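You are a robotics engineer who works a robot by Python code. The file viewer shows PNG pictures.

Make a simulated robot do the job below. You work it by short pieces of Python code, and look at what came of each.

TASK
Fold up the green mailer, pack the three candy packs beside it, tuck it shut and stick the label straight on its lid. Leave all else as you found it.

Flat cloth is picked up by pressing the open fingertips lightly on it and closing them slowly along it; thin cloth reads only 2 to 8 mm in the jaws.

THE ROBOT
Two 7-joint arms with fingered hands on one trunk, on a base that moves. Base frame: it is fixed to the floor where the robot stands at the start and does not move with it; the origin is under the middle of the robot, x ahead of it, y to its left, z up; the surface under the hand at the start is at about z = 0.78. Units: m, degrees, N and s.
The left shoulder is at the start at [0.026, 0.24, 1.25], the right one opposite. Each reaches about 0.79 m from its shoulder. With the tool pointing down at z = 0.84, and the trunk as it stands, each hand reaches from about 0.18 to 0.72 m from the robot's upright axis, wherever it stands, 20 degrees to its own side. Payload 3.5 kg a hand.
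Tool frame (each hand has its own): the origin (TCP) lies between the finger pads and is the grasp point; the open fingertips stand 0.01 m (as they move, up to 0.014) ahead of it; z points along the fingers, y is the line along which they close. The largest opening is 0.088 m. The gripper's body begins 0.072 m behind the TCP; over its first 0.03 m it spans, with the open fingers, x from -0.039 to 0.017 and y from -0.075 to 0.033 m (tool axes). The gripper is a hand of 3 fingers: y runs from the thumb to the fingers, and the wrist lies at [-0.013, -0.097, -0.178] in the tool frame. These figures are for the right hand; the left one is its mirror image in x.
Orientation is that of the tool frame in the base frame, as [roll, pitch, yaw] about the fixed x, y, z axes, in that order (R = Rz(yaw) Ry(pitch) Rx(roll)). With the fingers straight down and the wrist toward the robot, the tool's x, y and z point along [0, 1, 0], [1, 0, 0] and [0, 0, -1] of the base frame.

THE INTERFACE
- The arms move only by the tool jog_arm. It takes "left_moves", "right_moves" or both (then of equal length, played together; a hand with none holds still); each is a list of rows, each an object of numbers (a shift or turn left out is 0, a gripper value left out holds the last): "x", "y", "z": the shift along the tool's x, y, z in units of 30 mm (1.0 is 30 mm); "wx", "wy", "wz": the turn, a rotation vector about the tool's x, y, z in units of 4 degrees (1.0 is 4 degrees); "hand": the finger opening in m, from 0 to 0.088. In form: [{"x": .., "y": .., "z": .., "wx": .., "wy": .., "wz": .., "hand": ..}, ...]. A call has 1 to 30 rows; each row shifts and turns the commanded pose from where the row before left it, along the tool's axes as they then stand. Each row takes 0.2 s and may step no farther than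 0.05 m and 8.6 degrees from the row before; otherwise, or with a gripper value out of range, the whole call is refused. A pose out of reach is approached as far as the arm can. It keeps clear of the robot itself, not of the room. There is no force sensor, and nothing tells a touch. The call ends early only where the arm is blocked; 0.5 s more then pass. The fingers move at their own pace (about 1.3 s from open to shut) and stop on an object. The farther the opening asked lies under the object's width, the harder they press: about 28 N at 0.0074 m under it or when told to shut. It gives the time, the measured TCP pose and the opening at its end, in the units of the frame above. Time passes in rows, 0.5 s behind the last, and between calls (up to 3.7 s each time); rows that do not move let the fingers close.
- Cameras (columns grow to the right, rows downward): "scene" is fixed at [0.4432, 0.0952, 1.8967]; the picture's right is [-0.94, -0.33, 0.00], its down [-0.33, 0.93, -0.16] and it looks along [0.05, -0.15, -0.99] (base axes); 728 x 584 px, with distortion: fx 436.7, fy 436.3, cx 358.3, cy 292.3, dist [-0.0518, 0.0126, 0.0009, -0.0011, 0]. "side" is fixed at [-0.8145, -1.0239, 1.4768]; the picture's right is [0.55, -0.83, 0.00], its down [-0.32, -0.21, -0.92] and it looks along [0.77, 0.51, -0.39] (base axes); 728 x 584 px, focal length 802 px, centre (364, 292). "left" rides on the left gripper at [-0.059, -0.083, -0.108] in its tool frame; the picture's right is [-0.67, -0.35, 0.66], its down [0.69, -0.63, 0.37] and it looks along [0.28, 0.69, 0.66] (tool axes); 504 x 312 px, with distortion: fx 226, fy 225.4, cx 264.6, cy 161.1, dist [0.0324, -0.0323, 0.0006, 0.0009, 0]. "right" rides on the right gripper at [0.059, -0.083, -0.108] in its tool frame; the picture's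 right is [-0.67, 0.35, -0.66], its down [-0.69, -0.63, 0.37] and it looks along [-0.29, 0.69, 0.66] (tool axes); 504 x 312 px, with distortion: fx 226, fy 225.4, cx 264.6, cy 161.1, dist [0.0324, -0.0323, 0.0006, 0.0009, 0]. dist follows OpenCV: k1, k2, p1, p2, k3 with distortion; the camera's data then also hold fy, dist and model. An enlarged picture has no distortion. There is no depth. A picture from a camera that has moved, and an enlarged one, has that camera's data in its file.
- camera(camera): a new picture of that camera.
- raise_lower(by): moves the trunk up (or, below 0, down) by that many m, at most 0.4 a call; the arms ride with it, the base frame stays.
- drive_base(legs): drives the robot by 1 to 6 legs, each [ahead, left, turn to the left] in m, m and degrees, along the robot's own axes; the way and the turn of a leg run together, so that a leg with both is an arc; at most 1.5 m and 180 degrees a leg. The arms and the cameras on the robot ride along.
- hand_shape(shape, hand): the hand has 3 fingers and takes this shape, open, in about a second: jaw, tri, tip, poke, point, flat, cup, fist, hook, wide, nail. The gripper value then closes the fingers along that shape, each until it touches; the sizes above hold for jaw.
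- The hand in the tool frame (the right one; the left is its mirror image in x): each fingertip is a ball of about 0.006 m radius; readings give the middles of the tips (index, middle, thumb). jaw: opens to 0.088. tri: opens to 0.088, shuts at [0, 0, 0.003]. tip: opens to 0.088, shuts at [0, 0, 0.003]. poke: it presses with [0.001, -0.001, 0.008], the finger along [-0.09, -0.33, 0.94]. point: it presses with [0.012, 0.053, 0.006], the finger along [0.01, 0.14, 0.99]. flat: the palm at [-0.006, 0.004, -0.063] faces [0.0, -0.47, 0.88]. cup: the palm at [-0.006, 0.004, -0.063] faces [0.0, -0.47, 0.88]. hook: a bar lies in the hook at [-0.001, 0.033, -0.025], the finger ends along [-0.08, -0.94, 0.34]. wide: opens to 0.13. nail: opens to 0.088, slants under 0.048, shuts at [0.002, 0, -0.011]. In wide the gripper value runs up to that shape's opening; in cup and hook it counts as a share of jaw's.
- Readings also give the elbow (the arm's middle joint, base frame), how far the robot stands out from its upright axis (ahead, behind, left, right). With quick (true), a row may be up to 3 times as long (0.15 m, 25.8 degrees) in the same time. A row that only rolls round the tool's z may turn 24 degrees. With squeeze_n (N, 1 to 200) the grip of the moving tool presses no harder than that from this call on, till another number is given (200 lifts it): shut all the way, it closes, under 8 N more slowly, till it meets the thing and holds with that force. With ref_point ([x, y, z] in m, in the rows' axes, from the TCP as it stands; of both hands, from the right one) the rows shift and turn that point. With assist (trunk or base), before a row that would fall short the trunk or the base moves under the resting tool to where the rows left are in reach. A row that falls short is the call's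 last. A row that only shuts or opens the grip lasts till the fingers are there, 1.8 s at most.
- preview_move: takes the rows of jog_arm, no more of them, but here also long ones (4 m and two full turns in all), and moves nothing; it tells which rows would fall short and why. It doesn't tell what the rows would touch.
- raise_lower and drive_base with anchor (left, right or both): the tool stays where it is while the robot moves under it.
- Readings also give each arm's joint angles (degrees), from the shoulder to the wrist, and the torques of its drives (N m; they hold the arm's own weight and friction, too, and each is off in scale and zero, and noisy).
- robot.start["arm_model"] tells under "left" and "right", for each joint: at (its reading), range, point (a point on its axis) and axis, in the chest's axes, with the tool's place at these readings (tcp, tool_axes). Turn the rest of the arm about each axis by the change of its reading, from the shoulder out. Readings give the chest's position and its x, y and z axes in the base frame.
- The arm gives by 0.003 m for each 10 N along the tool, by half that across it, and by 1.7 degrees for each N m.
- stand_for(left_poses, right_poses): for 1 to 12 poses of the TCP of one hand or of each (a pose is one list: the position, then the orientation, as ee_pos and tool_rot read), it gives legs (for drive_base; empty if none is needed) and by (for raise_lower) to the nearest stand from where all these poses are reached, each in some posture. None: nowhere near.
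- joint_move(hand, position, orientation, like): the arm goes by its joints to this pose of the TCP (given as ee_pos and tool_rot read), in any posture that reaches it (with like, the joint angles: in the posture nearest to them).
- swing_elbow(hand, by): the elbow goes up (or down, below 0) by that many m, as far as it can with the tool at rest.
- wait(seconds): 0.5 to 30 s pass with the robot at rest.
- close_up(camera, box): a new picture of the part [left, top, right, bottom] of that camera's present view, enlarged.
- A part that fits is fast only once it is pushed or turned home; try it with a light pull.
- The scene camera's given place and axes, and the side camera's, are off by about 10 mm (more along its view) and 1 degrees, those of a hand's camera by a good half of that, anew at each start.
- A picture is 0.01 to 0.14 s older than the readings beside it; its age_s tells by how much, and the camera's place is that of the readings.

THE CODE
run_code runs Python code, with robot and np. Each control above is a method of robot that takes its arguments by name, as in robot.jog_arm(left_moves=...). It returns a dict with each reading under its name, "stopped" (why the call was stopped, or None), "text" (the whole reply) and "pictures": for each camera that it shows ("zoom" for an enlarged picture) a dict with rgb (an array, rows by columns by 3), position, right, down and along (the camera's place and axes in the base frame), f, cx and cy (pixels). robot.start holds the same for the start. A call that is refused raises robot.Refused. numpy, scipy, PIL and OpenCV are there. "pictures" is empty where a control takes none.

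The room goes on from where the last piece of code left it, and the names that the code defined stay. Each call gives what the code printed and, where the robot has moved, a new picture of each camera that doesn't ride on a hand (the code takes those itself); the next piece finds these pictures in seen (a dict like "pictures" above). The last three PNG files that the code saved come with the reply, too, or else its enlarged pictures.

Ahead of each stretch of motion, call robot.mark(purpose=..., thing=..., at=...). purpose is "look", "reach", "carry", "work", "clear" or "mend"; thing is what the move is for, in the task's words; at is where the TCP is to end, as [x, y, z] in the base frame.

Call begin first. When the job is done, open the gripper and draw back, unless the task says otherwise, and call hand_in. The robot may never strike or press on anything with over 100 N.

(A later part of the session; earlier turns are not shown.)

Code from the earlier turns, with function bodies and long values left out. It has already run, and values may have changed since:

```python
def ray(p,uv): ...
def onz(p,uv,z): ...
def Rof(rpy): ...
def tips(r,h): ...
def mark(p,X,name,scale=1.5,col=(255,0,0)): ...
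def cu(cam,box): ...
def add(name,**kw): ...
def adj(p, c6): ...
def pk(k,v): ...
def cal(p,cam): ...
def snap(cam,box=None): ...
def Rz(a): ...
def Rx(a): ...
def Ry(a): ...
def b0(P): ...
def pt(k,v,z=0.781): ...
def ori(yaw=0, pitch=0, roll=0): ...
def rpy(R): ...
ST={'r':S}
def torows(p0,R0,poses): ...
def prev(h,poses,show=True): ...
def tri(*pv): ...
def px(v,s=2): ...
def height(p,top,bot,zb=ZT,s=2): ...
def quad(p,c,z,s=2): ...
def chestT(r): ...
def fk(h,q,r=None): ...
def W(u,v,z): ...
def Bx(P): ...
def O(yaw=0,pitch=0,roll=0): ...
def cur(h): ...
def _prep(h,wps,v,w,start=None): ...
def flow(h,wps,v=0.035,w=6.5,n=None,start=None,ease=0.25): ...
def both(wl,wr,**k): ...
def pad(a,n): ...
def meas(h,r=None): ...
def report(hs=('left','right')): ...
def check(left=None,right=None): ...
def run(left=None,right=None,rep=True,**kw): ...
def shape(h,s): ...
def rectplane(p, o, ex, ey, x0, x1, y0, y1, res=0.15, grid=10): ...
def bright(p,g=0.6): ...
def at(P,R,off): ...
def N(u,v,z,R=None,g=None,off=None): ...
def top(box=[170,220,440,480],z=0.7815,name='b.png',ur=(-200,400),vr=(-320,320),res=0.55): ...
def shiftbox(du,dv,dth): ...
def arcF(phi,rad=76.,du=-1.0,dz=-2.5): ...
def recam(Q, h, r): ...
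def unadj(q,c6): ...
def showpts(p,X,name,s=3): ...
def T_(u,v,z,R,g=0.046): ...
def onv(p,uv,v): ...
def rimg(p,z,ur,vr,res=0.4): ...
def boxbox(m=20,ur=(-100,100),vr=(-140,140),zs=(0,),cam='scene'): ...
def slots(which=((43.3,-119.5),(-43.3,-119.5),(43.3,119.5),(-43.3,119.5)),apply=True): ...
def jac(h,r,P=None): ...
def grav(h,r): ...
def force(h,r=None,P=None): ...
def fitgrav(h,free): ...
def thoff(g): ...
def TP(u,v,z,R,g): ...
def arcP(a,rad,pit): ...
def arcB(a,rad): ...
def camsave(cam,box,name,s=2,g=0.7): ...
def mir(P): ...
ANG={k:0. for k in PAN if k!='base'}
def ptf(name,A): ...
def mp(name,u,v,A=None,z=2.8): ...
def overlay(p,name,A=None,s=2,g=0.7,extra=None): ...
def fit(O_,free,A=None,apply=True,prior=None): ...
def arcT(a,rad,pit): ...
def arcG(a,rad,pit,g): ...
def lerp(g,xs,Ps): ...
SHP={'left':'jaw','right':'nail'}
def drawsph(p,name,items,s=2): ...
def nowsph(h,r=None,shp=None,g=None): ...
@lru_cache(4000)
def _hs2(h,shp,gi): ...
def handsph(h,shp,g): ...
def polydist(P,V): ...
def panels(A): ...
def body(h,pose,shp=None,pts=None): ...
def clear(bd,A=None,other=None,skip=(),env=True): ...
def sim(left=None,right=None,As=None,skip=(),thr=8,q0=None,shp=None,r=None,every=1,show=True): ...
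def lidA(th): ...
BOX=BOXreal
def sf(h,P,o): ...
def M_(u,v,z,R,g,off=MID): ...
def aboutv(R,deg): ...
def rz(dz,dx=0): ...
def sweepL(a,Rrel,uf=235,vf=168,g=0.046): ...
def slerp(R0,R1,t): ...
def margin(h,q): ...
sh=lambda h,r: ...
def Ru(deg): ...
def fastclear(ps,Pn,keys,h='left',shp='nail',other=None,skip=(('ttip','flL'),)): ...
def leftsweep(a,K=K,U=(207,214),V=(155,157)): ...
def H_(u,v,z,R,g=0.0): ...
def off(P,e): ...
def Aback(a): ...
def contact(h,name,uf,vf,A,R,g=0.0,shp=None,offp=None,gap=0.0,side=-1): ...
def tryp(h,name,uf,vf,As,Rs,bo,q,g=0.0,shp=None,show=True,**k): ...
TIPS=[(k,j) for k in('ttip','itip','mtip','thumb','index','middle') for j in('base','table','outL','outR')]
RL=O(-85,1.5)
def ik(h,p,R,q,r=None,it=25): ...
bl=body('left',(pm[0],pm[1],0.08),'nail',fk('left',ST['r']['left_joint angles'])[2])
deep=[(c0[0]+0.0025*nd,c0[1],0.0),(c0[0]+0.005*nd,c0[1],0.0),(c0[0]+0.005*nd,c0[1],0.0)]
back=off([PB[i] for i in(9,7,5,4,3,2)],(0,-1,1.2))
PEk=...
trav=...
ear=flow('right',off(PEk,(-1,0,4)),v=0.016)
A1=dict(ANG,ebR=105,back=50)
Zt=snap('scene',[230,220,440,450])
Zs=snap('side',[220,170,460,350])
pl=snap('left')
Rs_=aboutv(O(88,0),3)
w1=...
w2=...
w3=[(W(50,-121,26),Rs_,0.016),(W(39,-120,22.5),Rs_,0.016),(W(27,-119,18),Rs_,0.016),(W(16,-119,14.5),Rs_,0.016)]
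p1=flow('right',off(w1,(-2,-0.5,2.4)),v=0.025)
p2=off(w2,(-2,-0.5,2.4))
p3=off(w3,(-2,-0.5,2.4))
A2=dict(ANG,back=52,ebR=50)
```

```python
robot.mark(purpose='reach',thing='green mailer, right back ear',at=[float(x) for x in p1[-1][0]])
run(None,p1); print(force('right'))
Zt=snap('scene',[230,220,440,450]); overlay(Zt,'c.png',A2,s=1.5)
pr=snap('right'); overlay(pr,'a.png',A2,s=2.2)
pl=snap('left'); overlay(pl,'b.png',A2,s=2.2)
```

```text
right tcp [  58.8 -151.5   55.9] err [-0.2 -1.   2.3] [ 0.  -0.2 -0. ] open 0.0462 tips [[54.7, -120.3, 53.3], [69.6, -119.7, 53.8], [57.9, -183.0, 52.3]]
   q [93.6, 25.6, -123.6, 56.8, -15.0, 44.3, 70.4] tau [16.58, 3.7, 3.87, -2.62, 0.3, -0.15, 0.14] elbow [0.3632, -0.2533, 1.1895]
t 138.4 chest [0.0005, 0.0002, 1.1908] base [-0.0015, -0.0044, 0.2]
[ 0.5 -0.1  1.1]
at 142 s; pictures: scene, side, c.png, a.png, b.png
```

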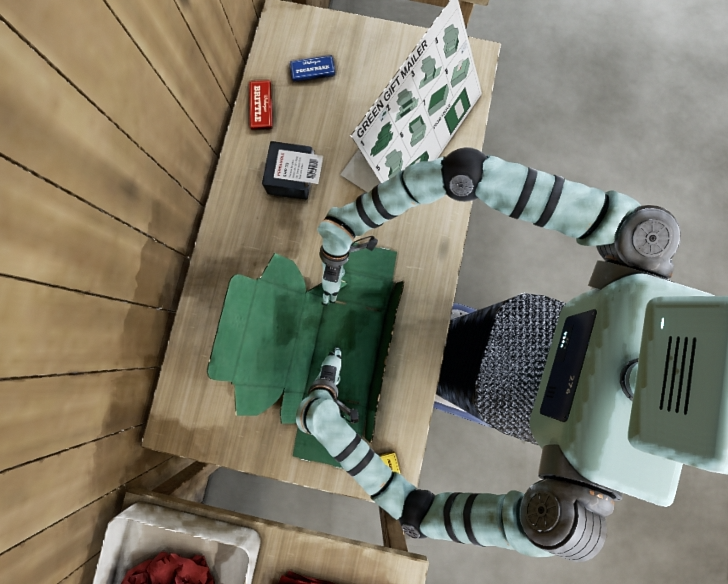

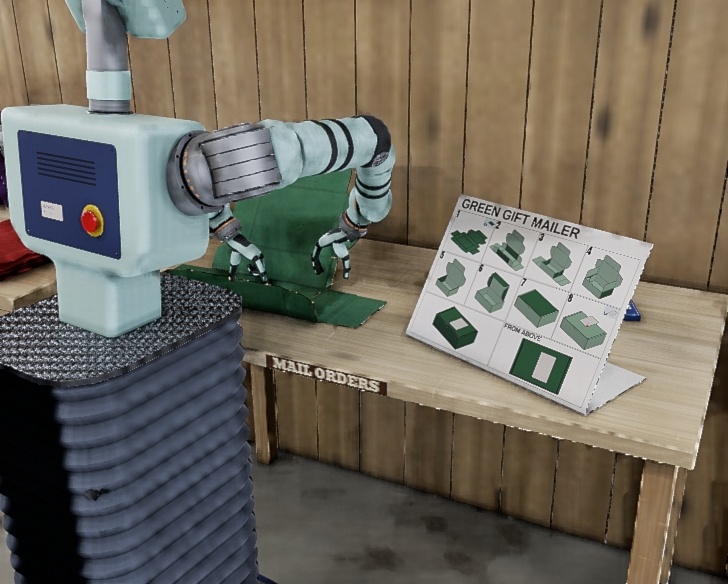

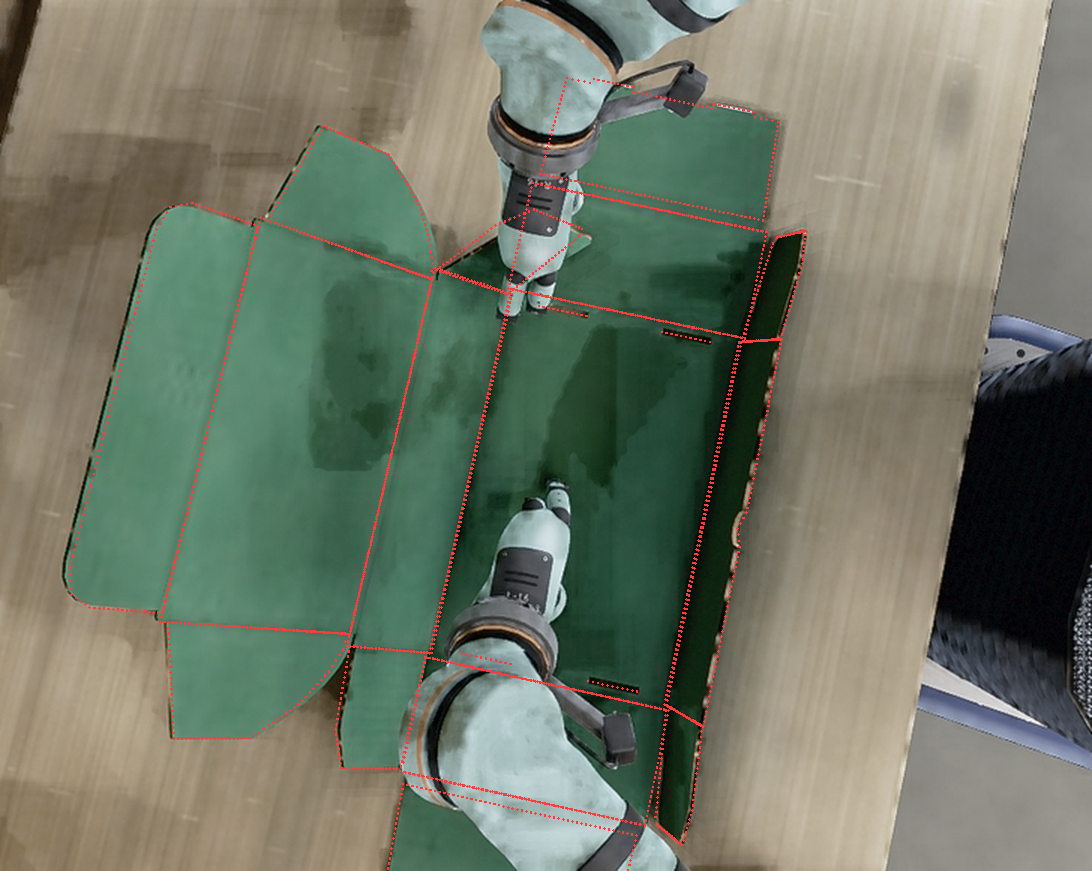

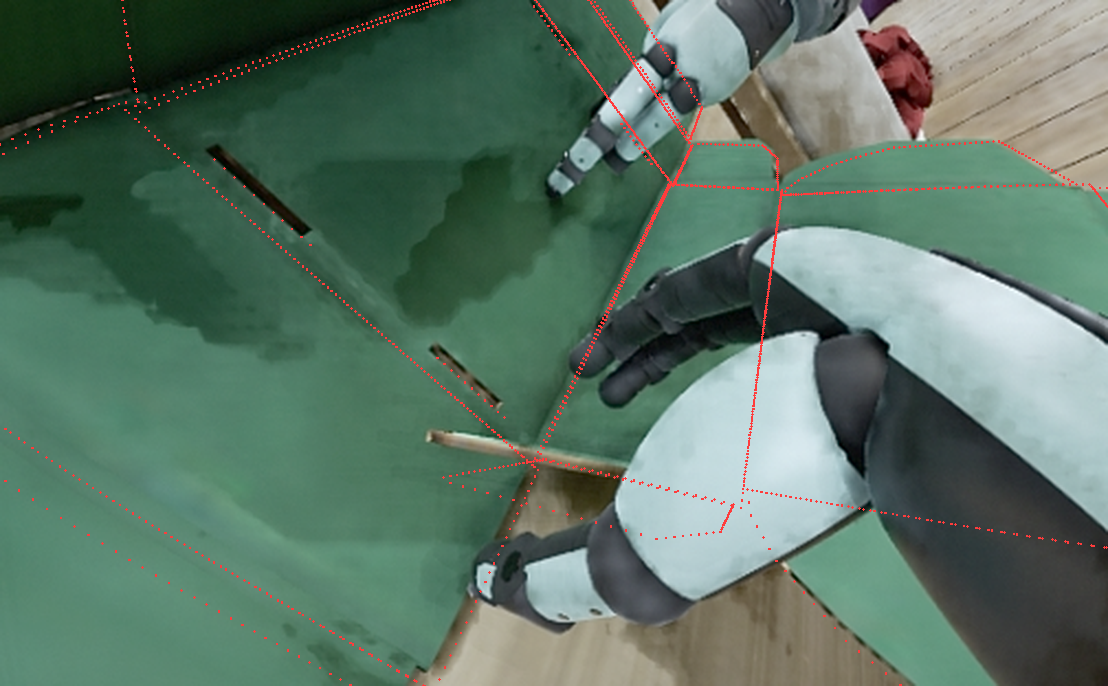

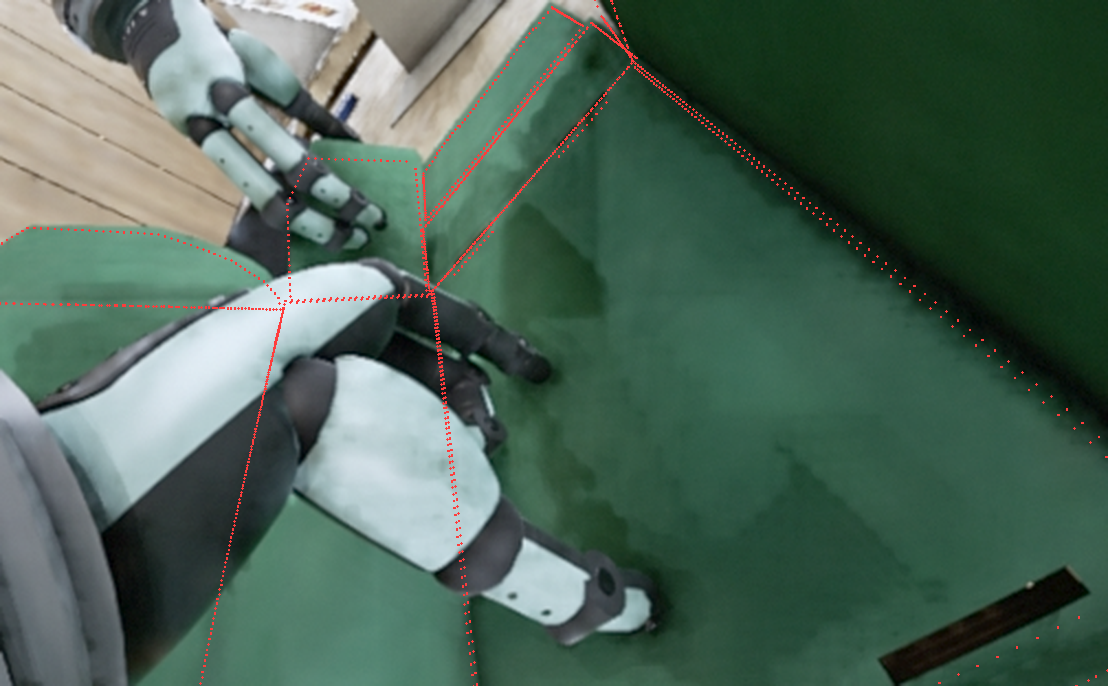

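```python
p23=off(w2+w3,(-0.5,-1,2.3))
robot.mark(purpose='work',thing='green mailer, stand the back wall upright by its ear',at=[float(x) for x in p23[-1][0]])
run(None,p23); print(force('right'),force('left'))
A2=dict(ANG,back=83,ebR=90)
Zt=snap('scene',[230,220,440,450]); overlay(Zt,'c.png',A2,s=1.5)
pr=snap('right'); overlay(pr,'a.png',A2,s=2.2)
Zs=snap('side',[220,140,460,350]); overlay(Zs,'b.png',A2,s=1.5)
```

```text
right tcp [  14.5 -119.2   14. ] err [-2.  -1.2  1.8] [ 0.  -0.3 -0. ] open 0.0163 tips [[9.6, -112.2, 13.8], [23.7, -107.3, 12.4], [13.1, -123.4, 15.2]]
   q [91.2, 24.2, -123.2, 65.8, -13.0, 30.7, 74.7] tau [15.46, 3.07, 4.03, -2.25, 0.22, 0.01, 0.11] elbow [0.3614, -0.2501, 1.1698]
t 144.4 chest [0.0005, 0.0003, 1.1909] base [-0.0015, -0.0044, 0.2]
[-0.1 -0.1  1. ] [ -1.3  -0.9 -19.5]
at 148 s; pictures: scene, side, c.png, a.png, b.png
```

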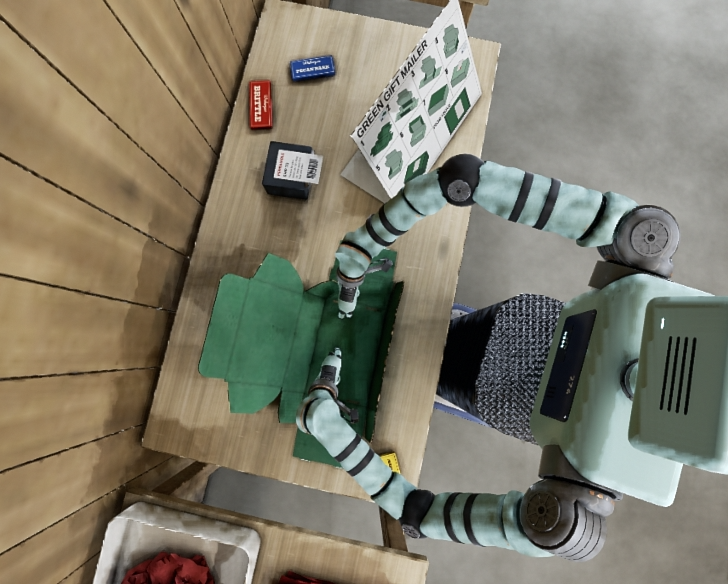

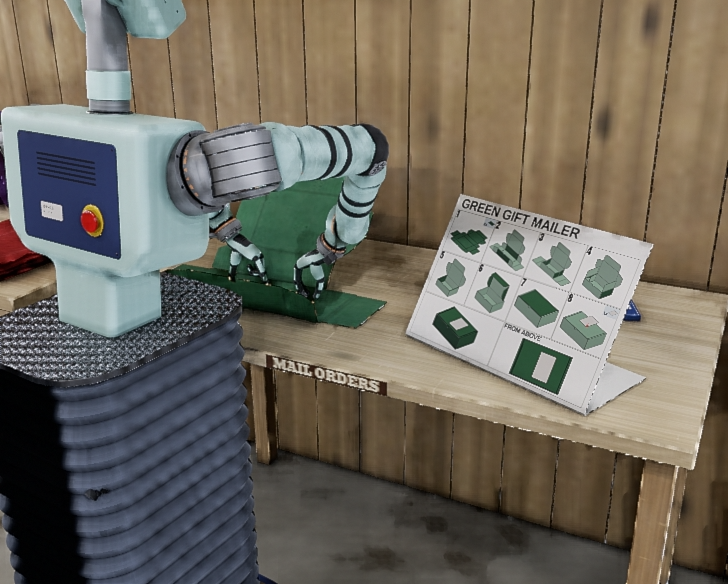

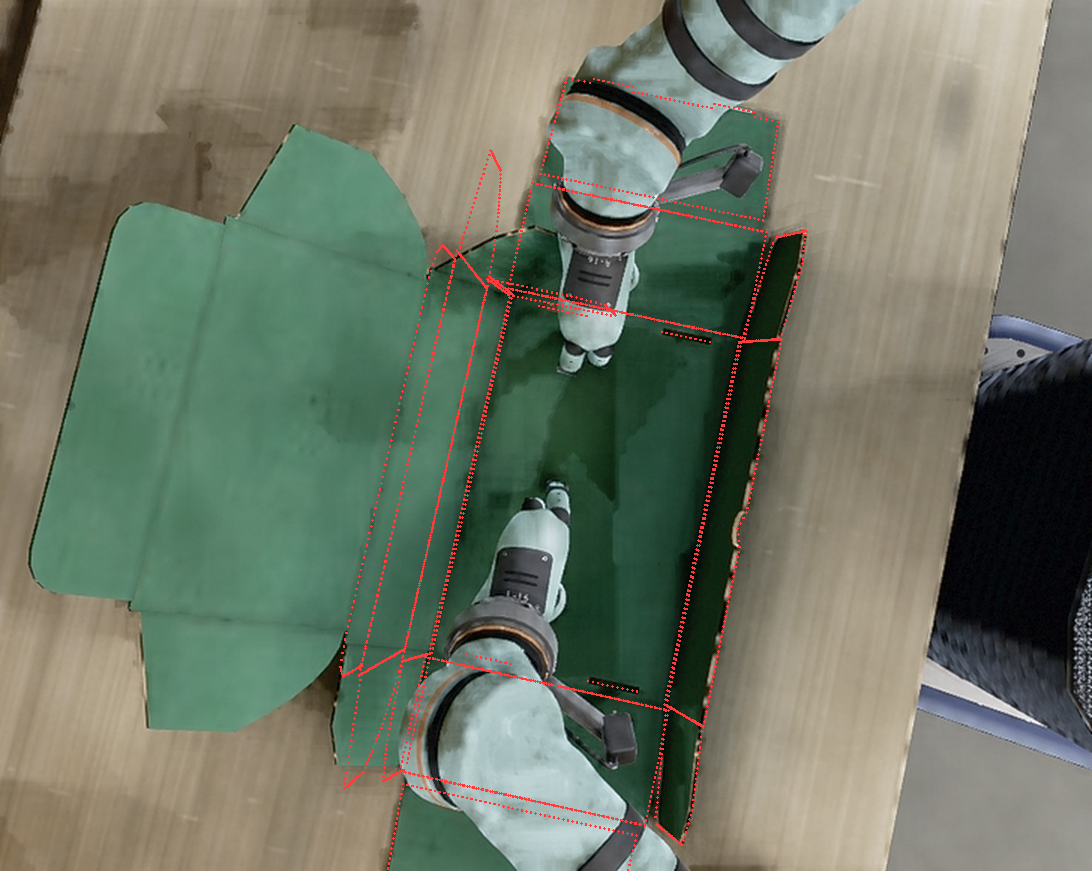

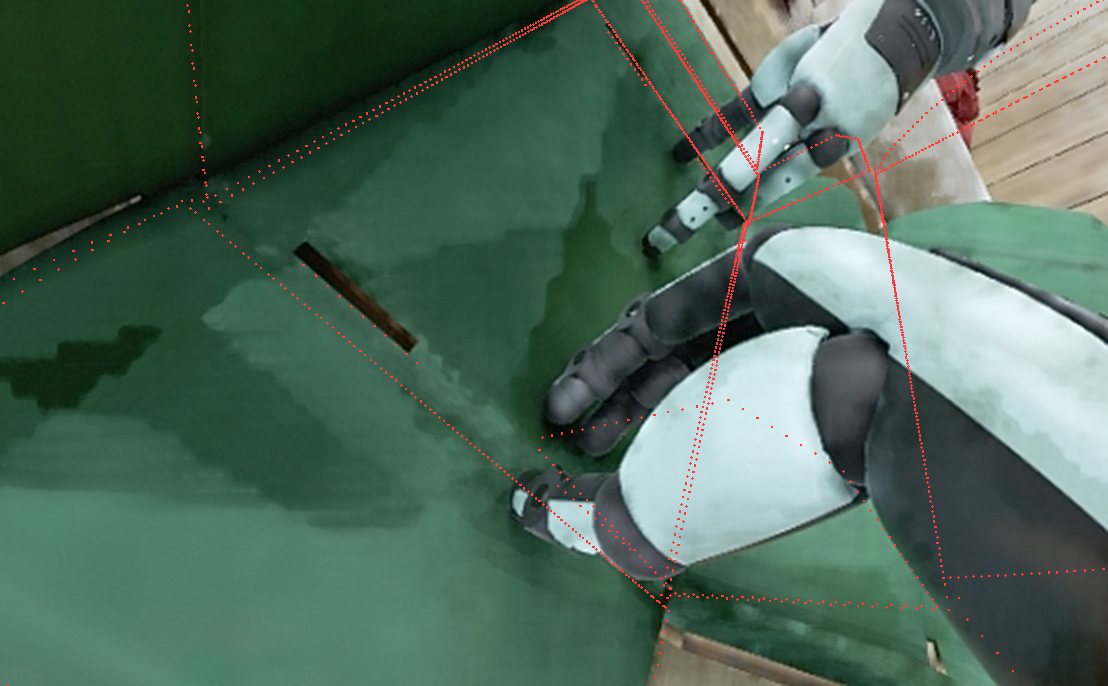

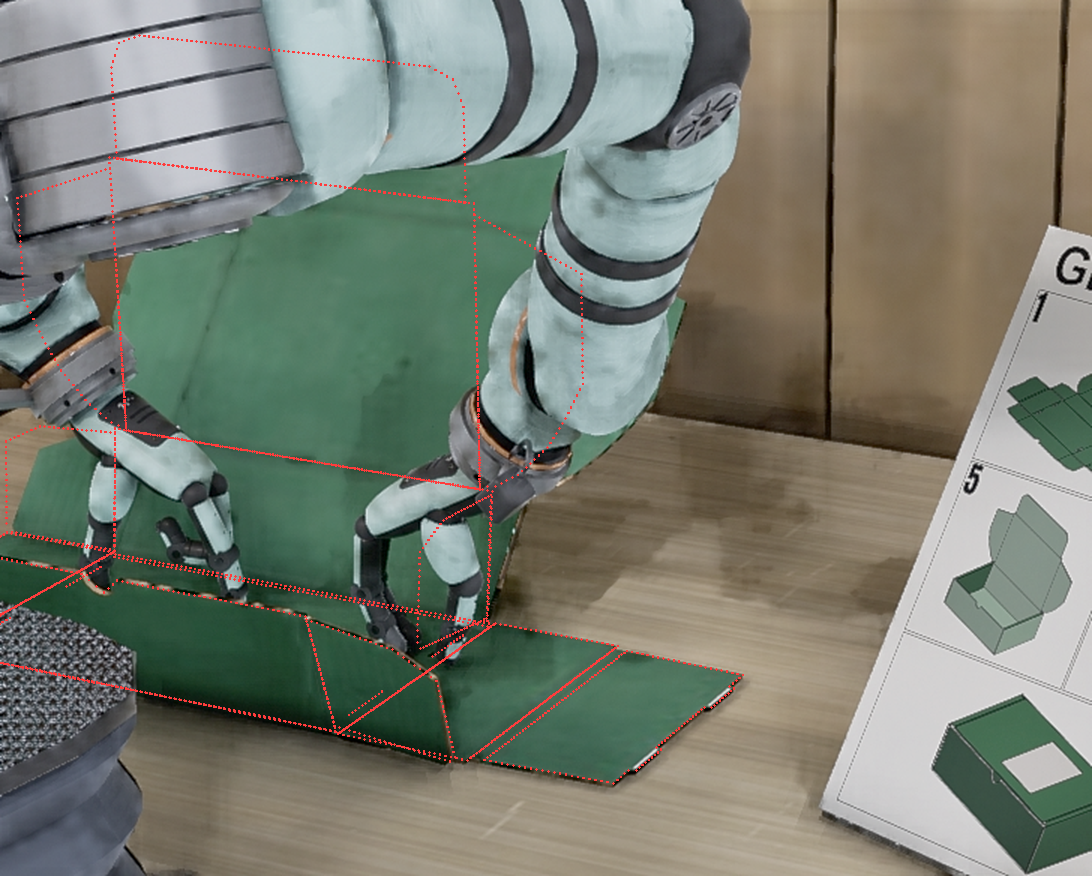

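```python
ANG.update(back=48,lid=3,ebR=58)
obs=[(Zt,1.5,(294,125),('flR',287,-180.2)),(Zt,1.5,(148,728),('flL',287,180.2)),(Zt,1.5,(233,730),('flL',227,180.6)),(Zt,1.5,(372,153),('flR',227,-180.6)),(Zt,1.5,(430,271),('back',157.5,-123.7)),(Zt,1.5,(336,763),('ebL',139,200)),(Zt,1.5,(533,228),('ebR',139,-200)),(Zt,1.5,(806,232),('efR',-139,-200)),(Zt,1.5,(684,842),('efL',-139,200))]
fit(obs,['back','lid','ebR','front'])
A2=dict(ANG)
H3=(W(14,-45,11),O(88,0),0.07); q3,e,pts=ik('right',H3[0],H3[1],ST['r']['right_joint angles'],it=60); bh=body('right',H3,'jaw',pts); print(clear(bh,A2,None,TIPS)[:3])
q=np.array([0,20,10,105,105,-70,-60.])
ee=[-6,8,25,45,68,90,106,122]; ff=[72,84,88,86,80,74,72,72]
Rs=[aboutv(O(y,p),l) for y,p,l in[(-45,22,12),(-45,22,10),(-46,22,8),(-48,24,5),(-52,26,2),(-56,28,0),(-60,28,-3),(-62,28,-6)]]
print('efL'); PF=tryp('left','efL',[-126,-124,-120,-116,-112,-108,-106,-105],182,[dict(A2,efL=e_,front=f_) for e_,f_ in zip(ee,ff)],Rs,bh,q,shp='jaw')
ee=[0,8,22,38,55,72,90,108,125,142]; bb=[50,62,70,72,70,66,60,57,56,56]
Rs=[O(-y,p,-r_) for y,p,r_ in[(12,0,36),(12,0,36),(15,2,35),(20,4,33),(26,6,30),(32,8,26),(38,10,22),(42,12,17),(42,14,12),(40,16,8)]]
print('ebL'); PK=tryp('left','ebL',[136,130,122,120,116,112,108,106,105,105],182,[dict(A2,efL=65,ebL=e_,back=b_) for e_,b_ in zip(ee,bb)],Rs,bh,np.array([40,22,0,50,80,-50,-70.]),shp='jaw')
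```

```text
{'back': (49.1, 0.3), 'lid': (0.4, 0.6), 'ebR': (62.1, 0.5), 'front': (70.8, 0.5)} res mm [1.1, 0.8, 0.9, 0.5, 2.7, 2.6, 0.8, 1.0, 1.9]
[(49.1, 'mtip', 'back'), (49.5, 'ring', 'ebR'), (60.2, 'cam', 'front')]
efL
-6 ('middle', [-149, 183, -8], 25) [-125, 179, 36] err 0 [-23, 12, 14, 120, 92, -61, -57] [(23.2, 'ttip', 'table'), (33.3, 'thumb', 'yellow')]
8 ('middle', [-150, 186, -7], 19) [-97, 184, 44] err 0 [-18, 16, 14, 119, 90, -63, -49] [(31.6, 'ttip', 'table'), (32.3, 'ttip', 'outL')]
25 ('mtip', [-122, 188, -7], 18) [-74, 184, 42] err 0 [-13, 18, 13, 115, 89, -64, -45] [(26.6, 'ttip', 'outL'), (29.4, 'ttip', 'table')]
45 ('middle', [-132, 190, -8], 16) [-54, 176, 39] err 0 [-8, 20, 12, 110, 91, -66, -43] [(24.4, 'ttip', 'outL'), (27.2, 'ttip', 'table')]
68 ('index', [-128, 181, -7], 16) [-40, 161, 41] err 0 [-4, 22, 9, 107, 94, -69, -42] [(26.2, 'ttip', 'outL'), (29.0, 'ttip', 'table')]
90 ('itip', [-109, 182, -7], 16) [-33, 140, 44] err 0 [0, 23, 7, 104, 97, -71, -41] [(29.3, 'ttip', 'outL'), (32.1, 'ttip', 'table')]
106 ('itip', [-108, 184, -7], 16) [-31, 123, 45] err 0 [3, 25, 4, 102, 99, -73, -38] [(29.9, 'ttip', 'base'), (29.9, 'ttip', 'outL')]
122 ('itip', [-107, 186, -7], 15) [-34, 106, 43] err 0 [5, 25, 1, 101, 99, -75, -34] [(28.1, 'ttip', 'base'), (30.9, 'ttip', 'table')]
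ebL
0 ('thumb', [146, 203, -6], 33) [142, 183, 23] err 0 [37, 28, 5, 51, 89, -72, 2] [(8.2, 'mtip', 'table'), (32.7, 'palm', 'flL')]
8 ('thumb', [141, 201, -8], 26) [120, 186, 37] err 0 [31, 30, 5, 63, 89, -74, 10] [(22.4, 'mtip', 'table'), (36.0, 'palm', 'flL')]
22 ('thumb', [136, 204, -7], 19) [91, 185, 42] err 0 [24, 30, 5, 73, 89, -76, 12] [(27.9, 'mtip', 'table'), (28.9, 'mtip', 'outL')]
38 ('thumb', [130, 200, -8], 12) [68, 177, 48] err 0 [21, 31, 5, 80, 90, -77, 12] [(27.7, 'index', 'flL'), (30.8, 'mtip', 'outL')]
55 ('itip', [119, 175, -6], 12) [55, 168, 49] err 0 [19, 30, 4, 84, 91, -78, 9] [(29.1, 'index', 'flL'), (32.9, 'mtip', 'outL')]
72 ('itip', [114, 177, -7], 15) [47, 156, 51] err 0 [19, 30, 3, 86, 90, -79, 5] [(35.0, 'middle', 'flL'), (35.8, 'mtip', 'outL')]
90 ('itip', [110, 181, -7], 16) [44, 140, 55] err 0 [19, 29, 1, 88, 90, -79, 1] [(40.1, 'mtip', 'outL'), (42.2, 'mtip', 'back')]
108 ('itip', [108, 184, -7], 16) [44, 121, 56] err 0 [19, 28, 0, 91, 86, -78, -2] [(41.3, 'mtip', 'back'), (42.4, 'mtip', 'base')]
125 ('itip', [107, 186, -7], 15) [48, 103, 54] err 0 [18, 25, -1, 94, 78, -74, -4] [(37.8, 'mtip', 'back'), (40.2, 'ttip', 'base')]
142 ('mtip', [110, 174, -7], 15) [55, 87, 49] err 0 [17, 21, -2, 95, 69, -69, -5] [(29.3, 'mtip', 'back'), (34.9, 'ttip', 'base')]
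at 148 s; pictures: none, as the robot has not moved
```

```python
R3=O(88,0)
wl=[(W(15,48,28),RL,0.08),(W(0,105,88),aboutv(O(-68,10),4),0.08),(W(-35,160,112),aboutv(O(-56,17),8),0.08)]
wr=[(W(16,-112,19),R3,0.04),(W(16,-85,22),R3,0.07),(W(16,-52,20),R3,0.07),(W(16,-45,15),R3,0.07)]
a_,b_=both(wl,wr,v=0.03); b_+=[(W(16,-45,8),R3,0.07),(W(16,-45,1.5),R3,0.07)]
a_=flow('left',wl,n=len(b_))
sim(a_,b_,A2,skip=[(h,)+t for h in'lr' for t in TIPS],thr=14); print(len(b_),check(a_,b_))
robot.mark(purpose='reach',thing='green mailer, base (hold it down)',at=[float(x) for x in b_[-1][0]])
run(a_,b_); print(force('right'))
robot.mark(purpose='reach',thing='green mailer, left front ear',at=[float(x) for x in PF[0][0]])
shape('left','jaw'); SHP['left']='jaw'
slots(which=((43.3,119.5),(-43.3,119.5),(-43.3,-119.5)),apply=False)
```

```text
{'left': [-1.0, 42.0, 2.0, 118.0, 90.0, -63.0, -24.0], 'right': [90.0, 10.0, -125.0, 50.0, -13.0, 38.0, 80.0]}
10 True
left tcp [-37.6 157.3 113. ] err [-2.6 -2.7  1. ] [-0.1  0.1 -0.2] open 0.0793 tips [[-14.3, 120.3, 127.1], [-45.4, 173.9, 148.7], [-59.8, 193.5, 93.9]]
   q [-0.3, 40.6, 2.3, 118.7, 89.7, -65.0, -22.7] tau [5.14, 5.77, 3.71, 3.73, 0.29, 0.42, 0.02] elbow [0.041, 0.4368, 0.9588]
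right tcp [ 15.9 -43.6  11.7] err [-0.1  1.4 10.2] [ 0.7 -0.4 -0.1] open 0.0698 tips [[13.7, -2.4, 9.8], [26.3, -4.1, 8.9], [14.5, -86.6, 7.8]]
   q [91.0, 11.5, -123.7, 53.0, -12.5, 36.1, 80.0] tau [4.69, 0.83, -2.38, 0.19, -1.16, -0.92, -0.03] elbow [0.3512, -0.1837, 1.1521]
t 153.2 chest [-0.0016, 0.0004, 1.1905] base [-0.0015, -0.0044, 0.2]
[  1.   -0.  -23.8]
[[-0.0055, 0.0457, 0.0032], [0.0097, 0.0434, 0.0038], [-0.0005, -0.0498, 0.0007]] 0.0792
(43.3, 119.5) [ 42.3 119.2] 33.2 4.4 True
(-43.3, 119.5) [-44.3 119.2] 33.2 4.4 True
(-43.3, -119.5) [ -44.3 -119.8] 33.2 4.4 True
shift [-1.  -0.3] 0.0
at 155 s; pictures: scene, side, 279_zoom.png
```

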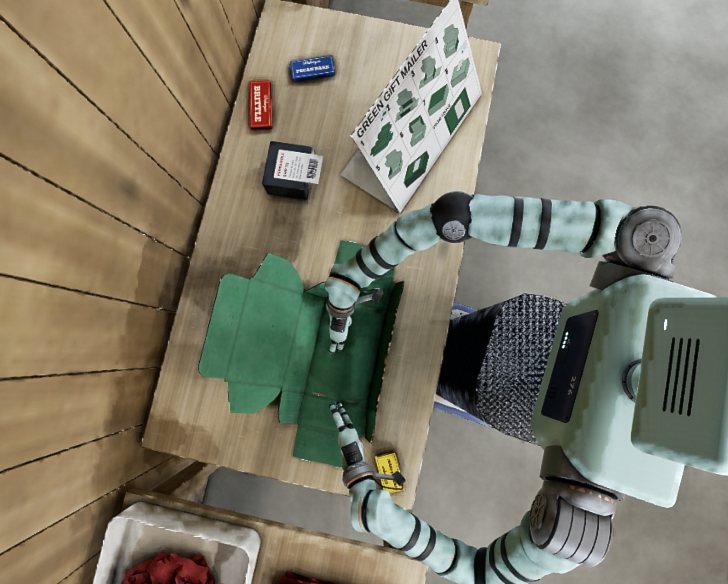

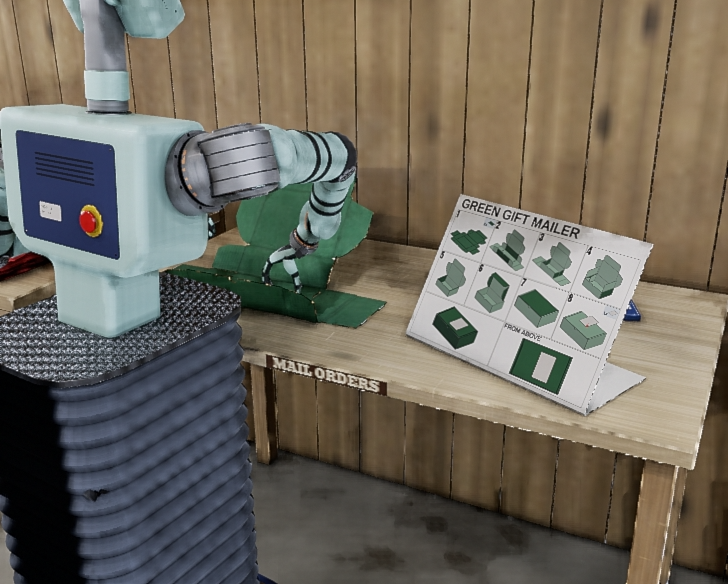

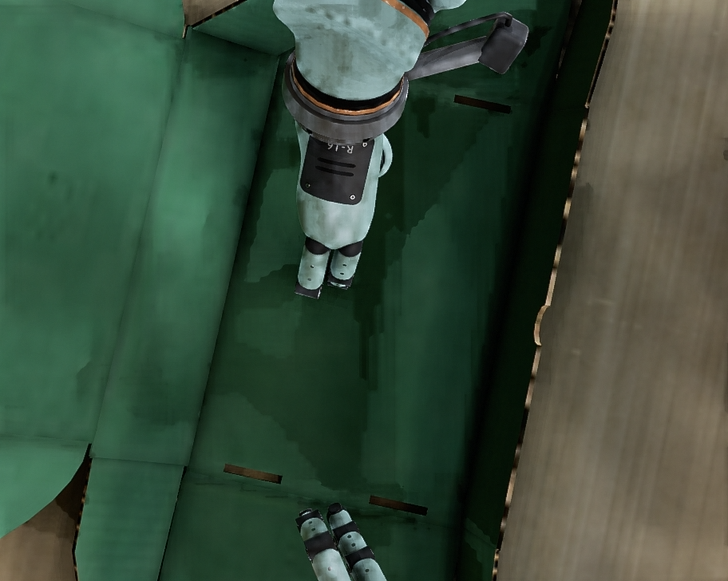

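```python
shiftbox(-1,-0.3,0)
def rel(P,du_=0,dv_=0,dz_=0): return [(p[0]+Rz(BOX['th'])@np.array([du_,dv_,dz_])/1000,)+tuple(p[1:]) for p in P]
eL=(-2.5,-2.5,1)
PF2=rel(PF,-1,-0.3)
ap=flow('left',off([(W(-80,185,112),aboutv(O(-50,20),10),0.0),(W(-135,192,84),PF[0][1],0.0),(W(-141,181,42),PF[0][1],0.0)],eL),v=0.03)
ap=[(p[0],p[1],0.0) for p in ap]
sw=flow('left',off(PF2,eL),start=ap[-1],v=0.017)
print(len(ap),len(sw),check(ap+sw)); sim([(p[0],p[1],max(0,0.08-0.013*i)) for i,p in enumerate(ap)],None,A2,skip=[('r','*','*')],thr=14)
robot.mark(purpose='reach',thing='green mailer, left front ear',at=[float(x) for x in ap[-1][0]])
run(ap,None)
robot.mark(purpose='work',thing='green mailer, fold the left front ear in',at=[float(x) for x in sw[-1][0]])
run(sw,None); print(force('left'))
A3=dict(ANG,efL=122,front=72)
Zt=snap('scene',[270,290,440,470]); overlay(Zt,'c.png',A3,s=1.5)
pr=snap('right'); overlay(pr,'a.png',A3,s=2.2)
```

```text
10 12 True
8  L mtip/efL:9
9  L middle/efL:12
{'left': [-28.0, 21.0, 9.0, 122.0, 94.0, -50.0, -58.0], 'right': [89.0, 9.0, -125.0, 48.0, -13.0, 39.0, 80.0]}
left tcp [-138.8  180.8   42.9] err [-0.3 -2.7  1.9] [-0.  -0.3 -0.2] open 0.0037 tips [[-138.2, 172.8, 41.4], [-127.4, 181.5, 44.4], [-143.7, 186.8, 34.7]]
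   q [-27.9, 20.9, 8.4, 123.1, 92.8, -50.5, -57.7] tau [-1.0, 3.7, 2.07, 4.92, 0.36, 0.33, 0.05] elbow [-0.1108, 0.3449, 0.9456]
t 157.7 chest [-0.0029, 0.0009, 1.1908] base [-0.0015, -0.0044, 0.2]
left tcp [-32.7 106.3  43.7] err [-1.3 -2.3  1.8] [-0.2 -0.3 -0.1] open 0.0 tips [[-38.2, 105.8, 41.1], [-24.6, 110.3, 40.8], [-30.9, 106.9, 43.8]]
   q [5.1, 32.3, -4.8, 101.5, 100.6, -65.7, -35.8] tau [5.88, 5.62, 2.41, 4.3, 0.48, 0.63, 0.04] elbow [0.0679, 0.3984, 0.9304]
t 160.8 chest [-0.0025, 0.0006, 1.1915] base [-0.0015, -0.0044, 0.2]
[ 0.6 -0.7 -0.5]
at 161 s; pictures: scene, side, c.png, a.png
```

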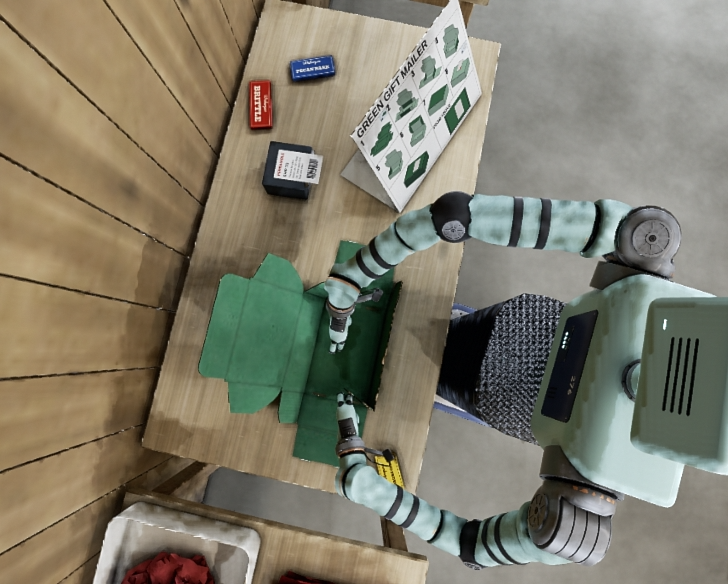

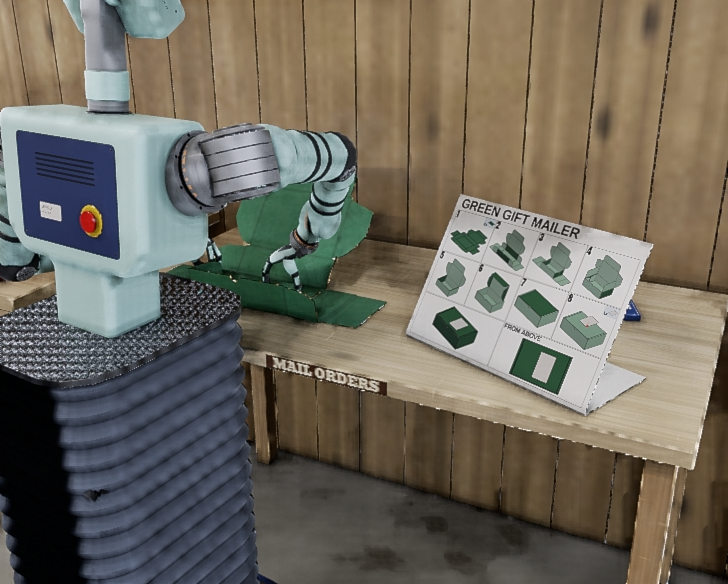

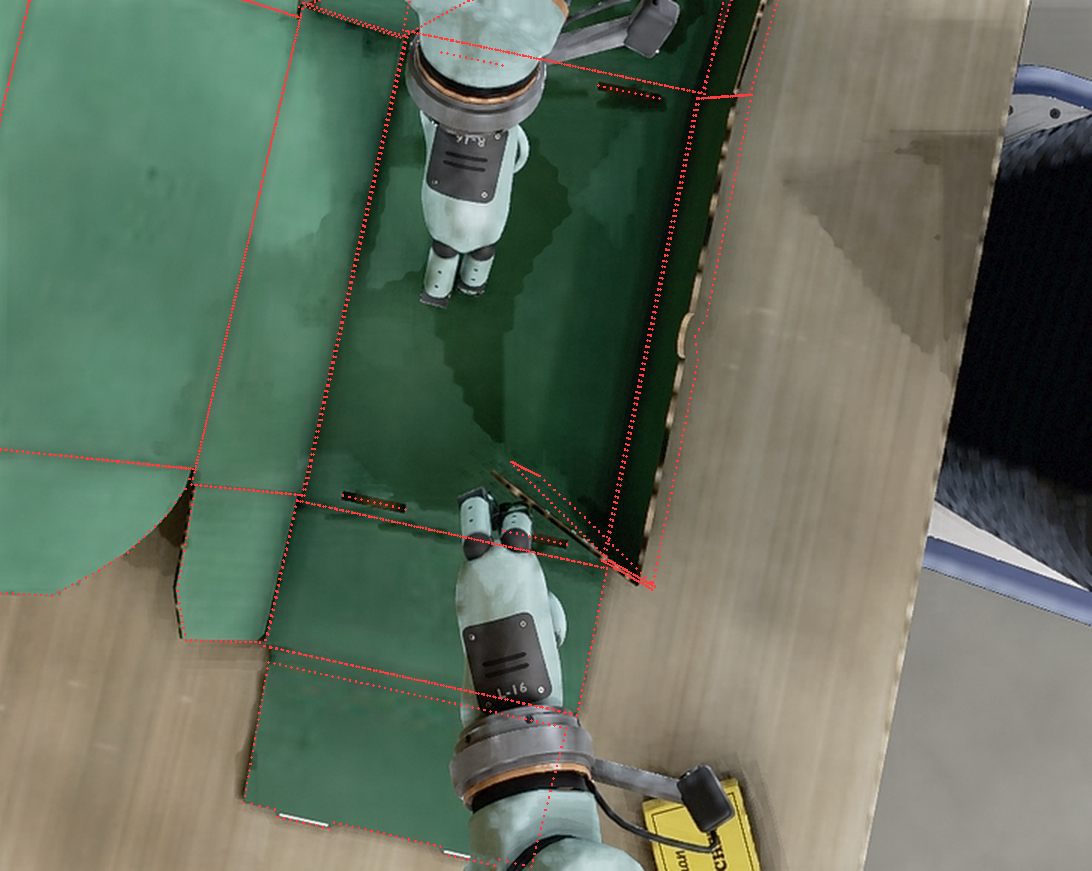

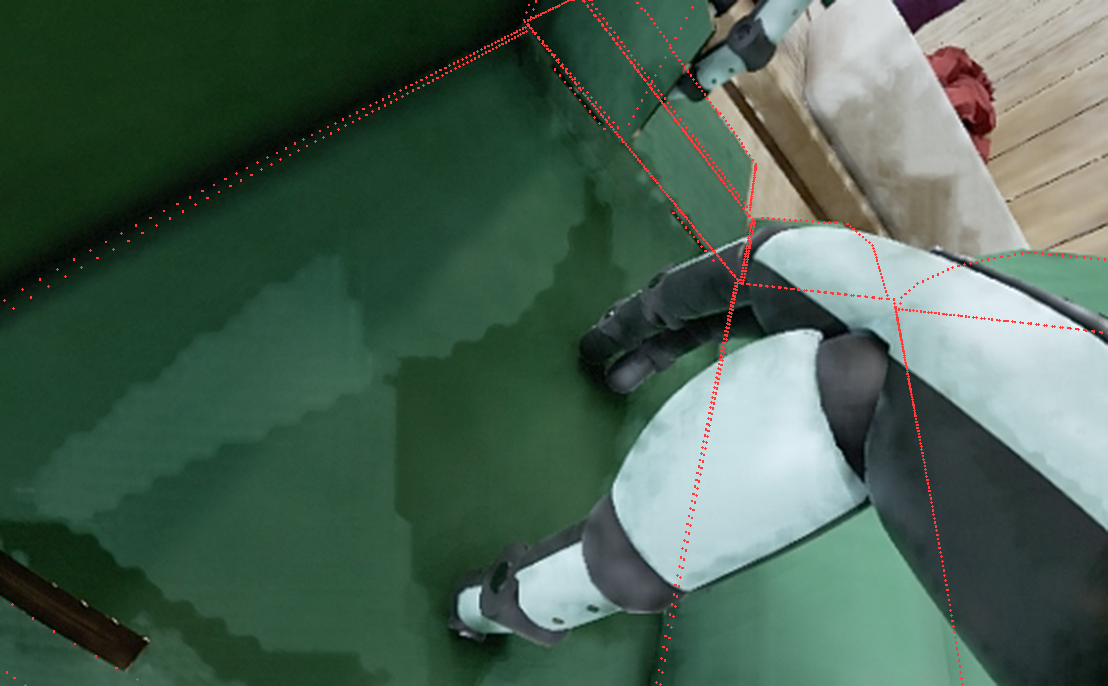

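```python
more=[contact('left','efL',-107,181,dict(ANG,efL=e_,front=79),aboutv(O(-62,28),l))[0] for e_,l in[(128,-8),(138,-10)]]
print([np.round(Bx(p[0])) for p in more])
eL=(-1.5,-2.3,1.8)
m_=off(more,eL)
PK2=rel(PK,-1,-0.3)
start=(W(141,183,30),O(-12,0,-36),0.0)
ret=[(W(-31,104,42),aboutv(O(-62,28),-6),0.0),(W(-28,135,43),aboutv(O(-58,26),-3),0.0),(W(-28,172,48),O(-52,22,-8),0.0),(W(40,222,66),O(-32,12,-24),0.0),(W(118,232,58),O(-16,3,-33),0.0),(W(150,212,36),O(-12,0,-36),0.0),(W(151,187,30),O(-12,0,-36),0.0)]
ret=flow('left',off(ret,eL),start=m_[-1],v=0.035)
print(len(ret),check(m_+ret)); sim(ret,None,dict(ANG,efL=72,front=72),skip=[('r','*','*')],thr=12)
robot.mark(purpose='work',thing='green mailer, fold the left front ear in',at=[float(x) for x in m_[-1][0]])
run(m_,None,rep=False)
robot.mark(purpose='reach',thing='green mailer, left back ear',at=[float(x) for x in ret[-1][0]])
run(ret,None)
A3=dict(ANG,efL=72,front=72)
Zt=snap('scene',[230,290,440,470]); overlay(Zt,'c.png',A3,s=1.5)
```

```text
[array([-33., 101.,  38.]), array([-38.,  91.,  37.])]
13 True
0  L thumb/efL:-9
1  L thumb/efL:-6
2  L index/efL:-5
{'left': [41.0, 35.0, -9.0, 45.0, 100.0, -65.0, -1.0], 'right': [89.0, 9.0, -125.0, 48.0, -13.0, 39.0, 79.0]}
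left tcp [150.5 185.9  28.3] err [-2.  -3.4  0.1] [-0.  -0.2 -0.2] open 0.0 tips [[146.6, 181.3, 29.7], [151.3, 192.1, 21.3], [151.3, 187.3, 27.3]]
   q [39.1, 35.0, -8.9, 48.1, 99.8, -64.6, 1.1] tau [12.67, 7.2, 2.78, 4.14, 0.35, 0.33, -0.06] elbow [0.2363, 0.386, 1.0031]
t 165.6 chest [-0.0011, -0.0007, 1.1897] base [-0.0015, -0.0044, 0.2]
at 166 s; pictures: scene, side, c.png
```

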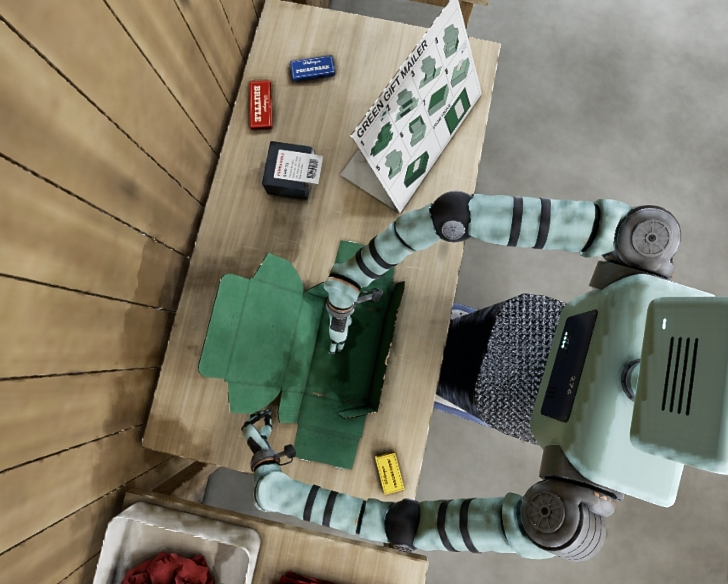

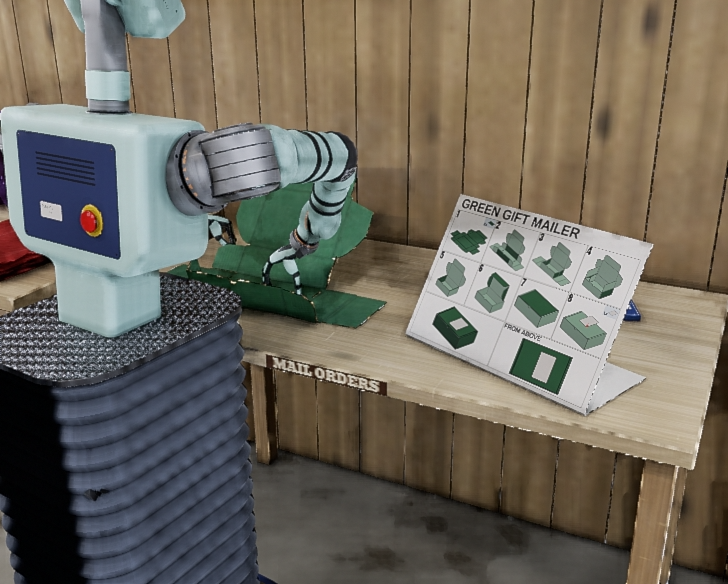

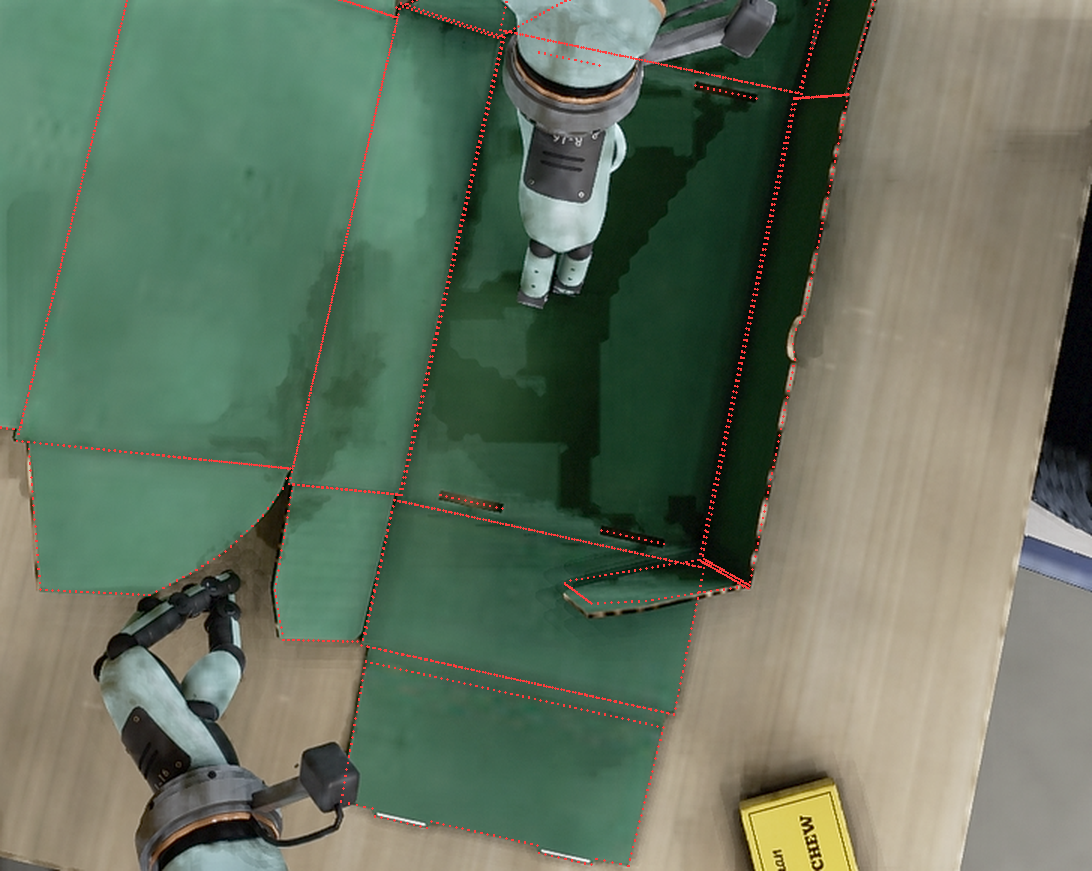

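```python
ANG.update(efL=67,front=71.5)
eL=(-2,-3,0.8)
sw=flow('left',off([start]+PK2[1:],eL),v=0.018); print(len(sw),check(sw))
robot.mark(purpose='work',thing='green mailer, fold the left back ear in',at=[float(x) for x in sw[-1][0]])
run(sw,None); print(force('left'))
A3=dict(ANG,ebL=142,back=56)
Zt=snap('scene',[190,270,420,470]); overlay(Zt,'c.png',A3,s=1.5)
pl=snap('left'); overlay(pl,'a.png',A3,s=2.2)
```

```text
13 True
left tcp [55.6 85.6 49.1] err [-1.3 -4.6  1. ] [-0.2 -0.1 -0.2] open 0.0 tips [[50.4, 82.9, 47.1], [61.3, 92.4, 45.7], [57.0, 86.8, 49.1]]
   q [19.3, 33.0, -14.2, 95.6, 70.9, -57.6, 1.0] tau [9.74, 4.01, 3.1, 4.05, 0.24, 0.48, 0.0] elbow [0.143, 0.3893, 0.9487]
t 168.7 chest [-0.0019, 0.0002, 1.1905] base [-0.0015, -0.0044, 0.2]
[ 2.  -2.  -1.9]
at 169 s; pictures: scene, side, c.png, a.png
```

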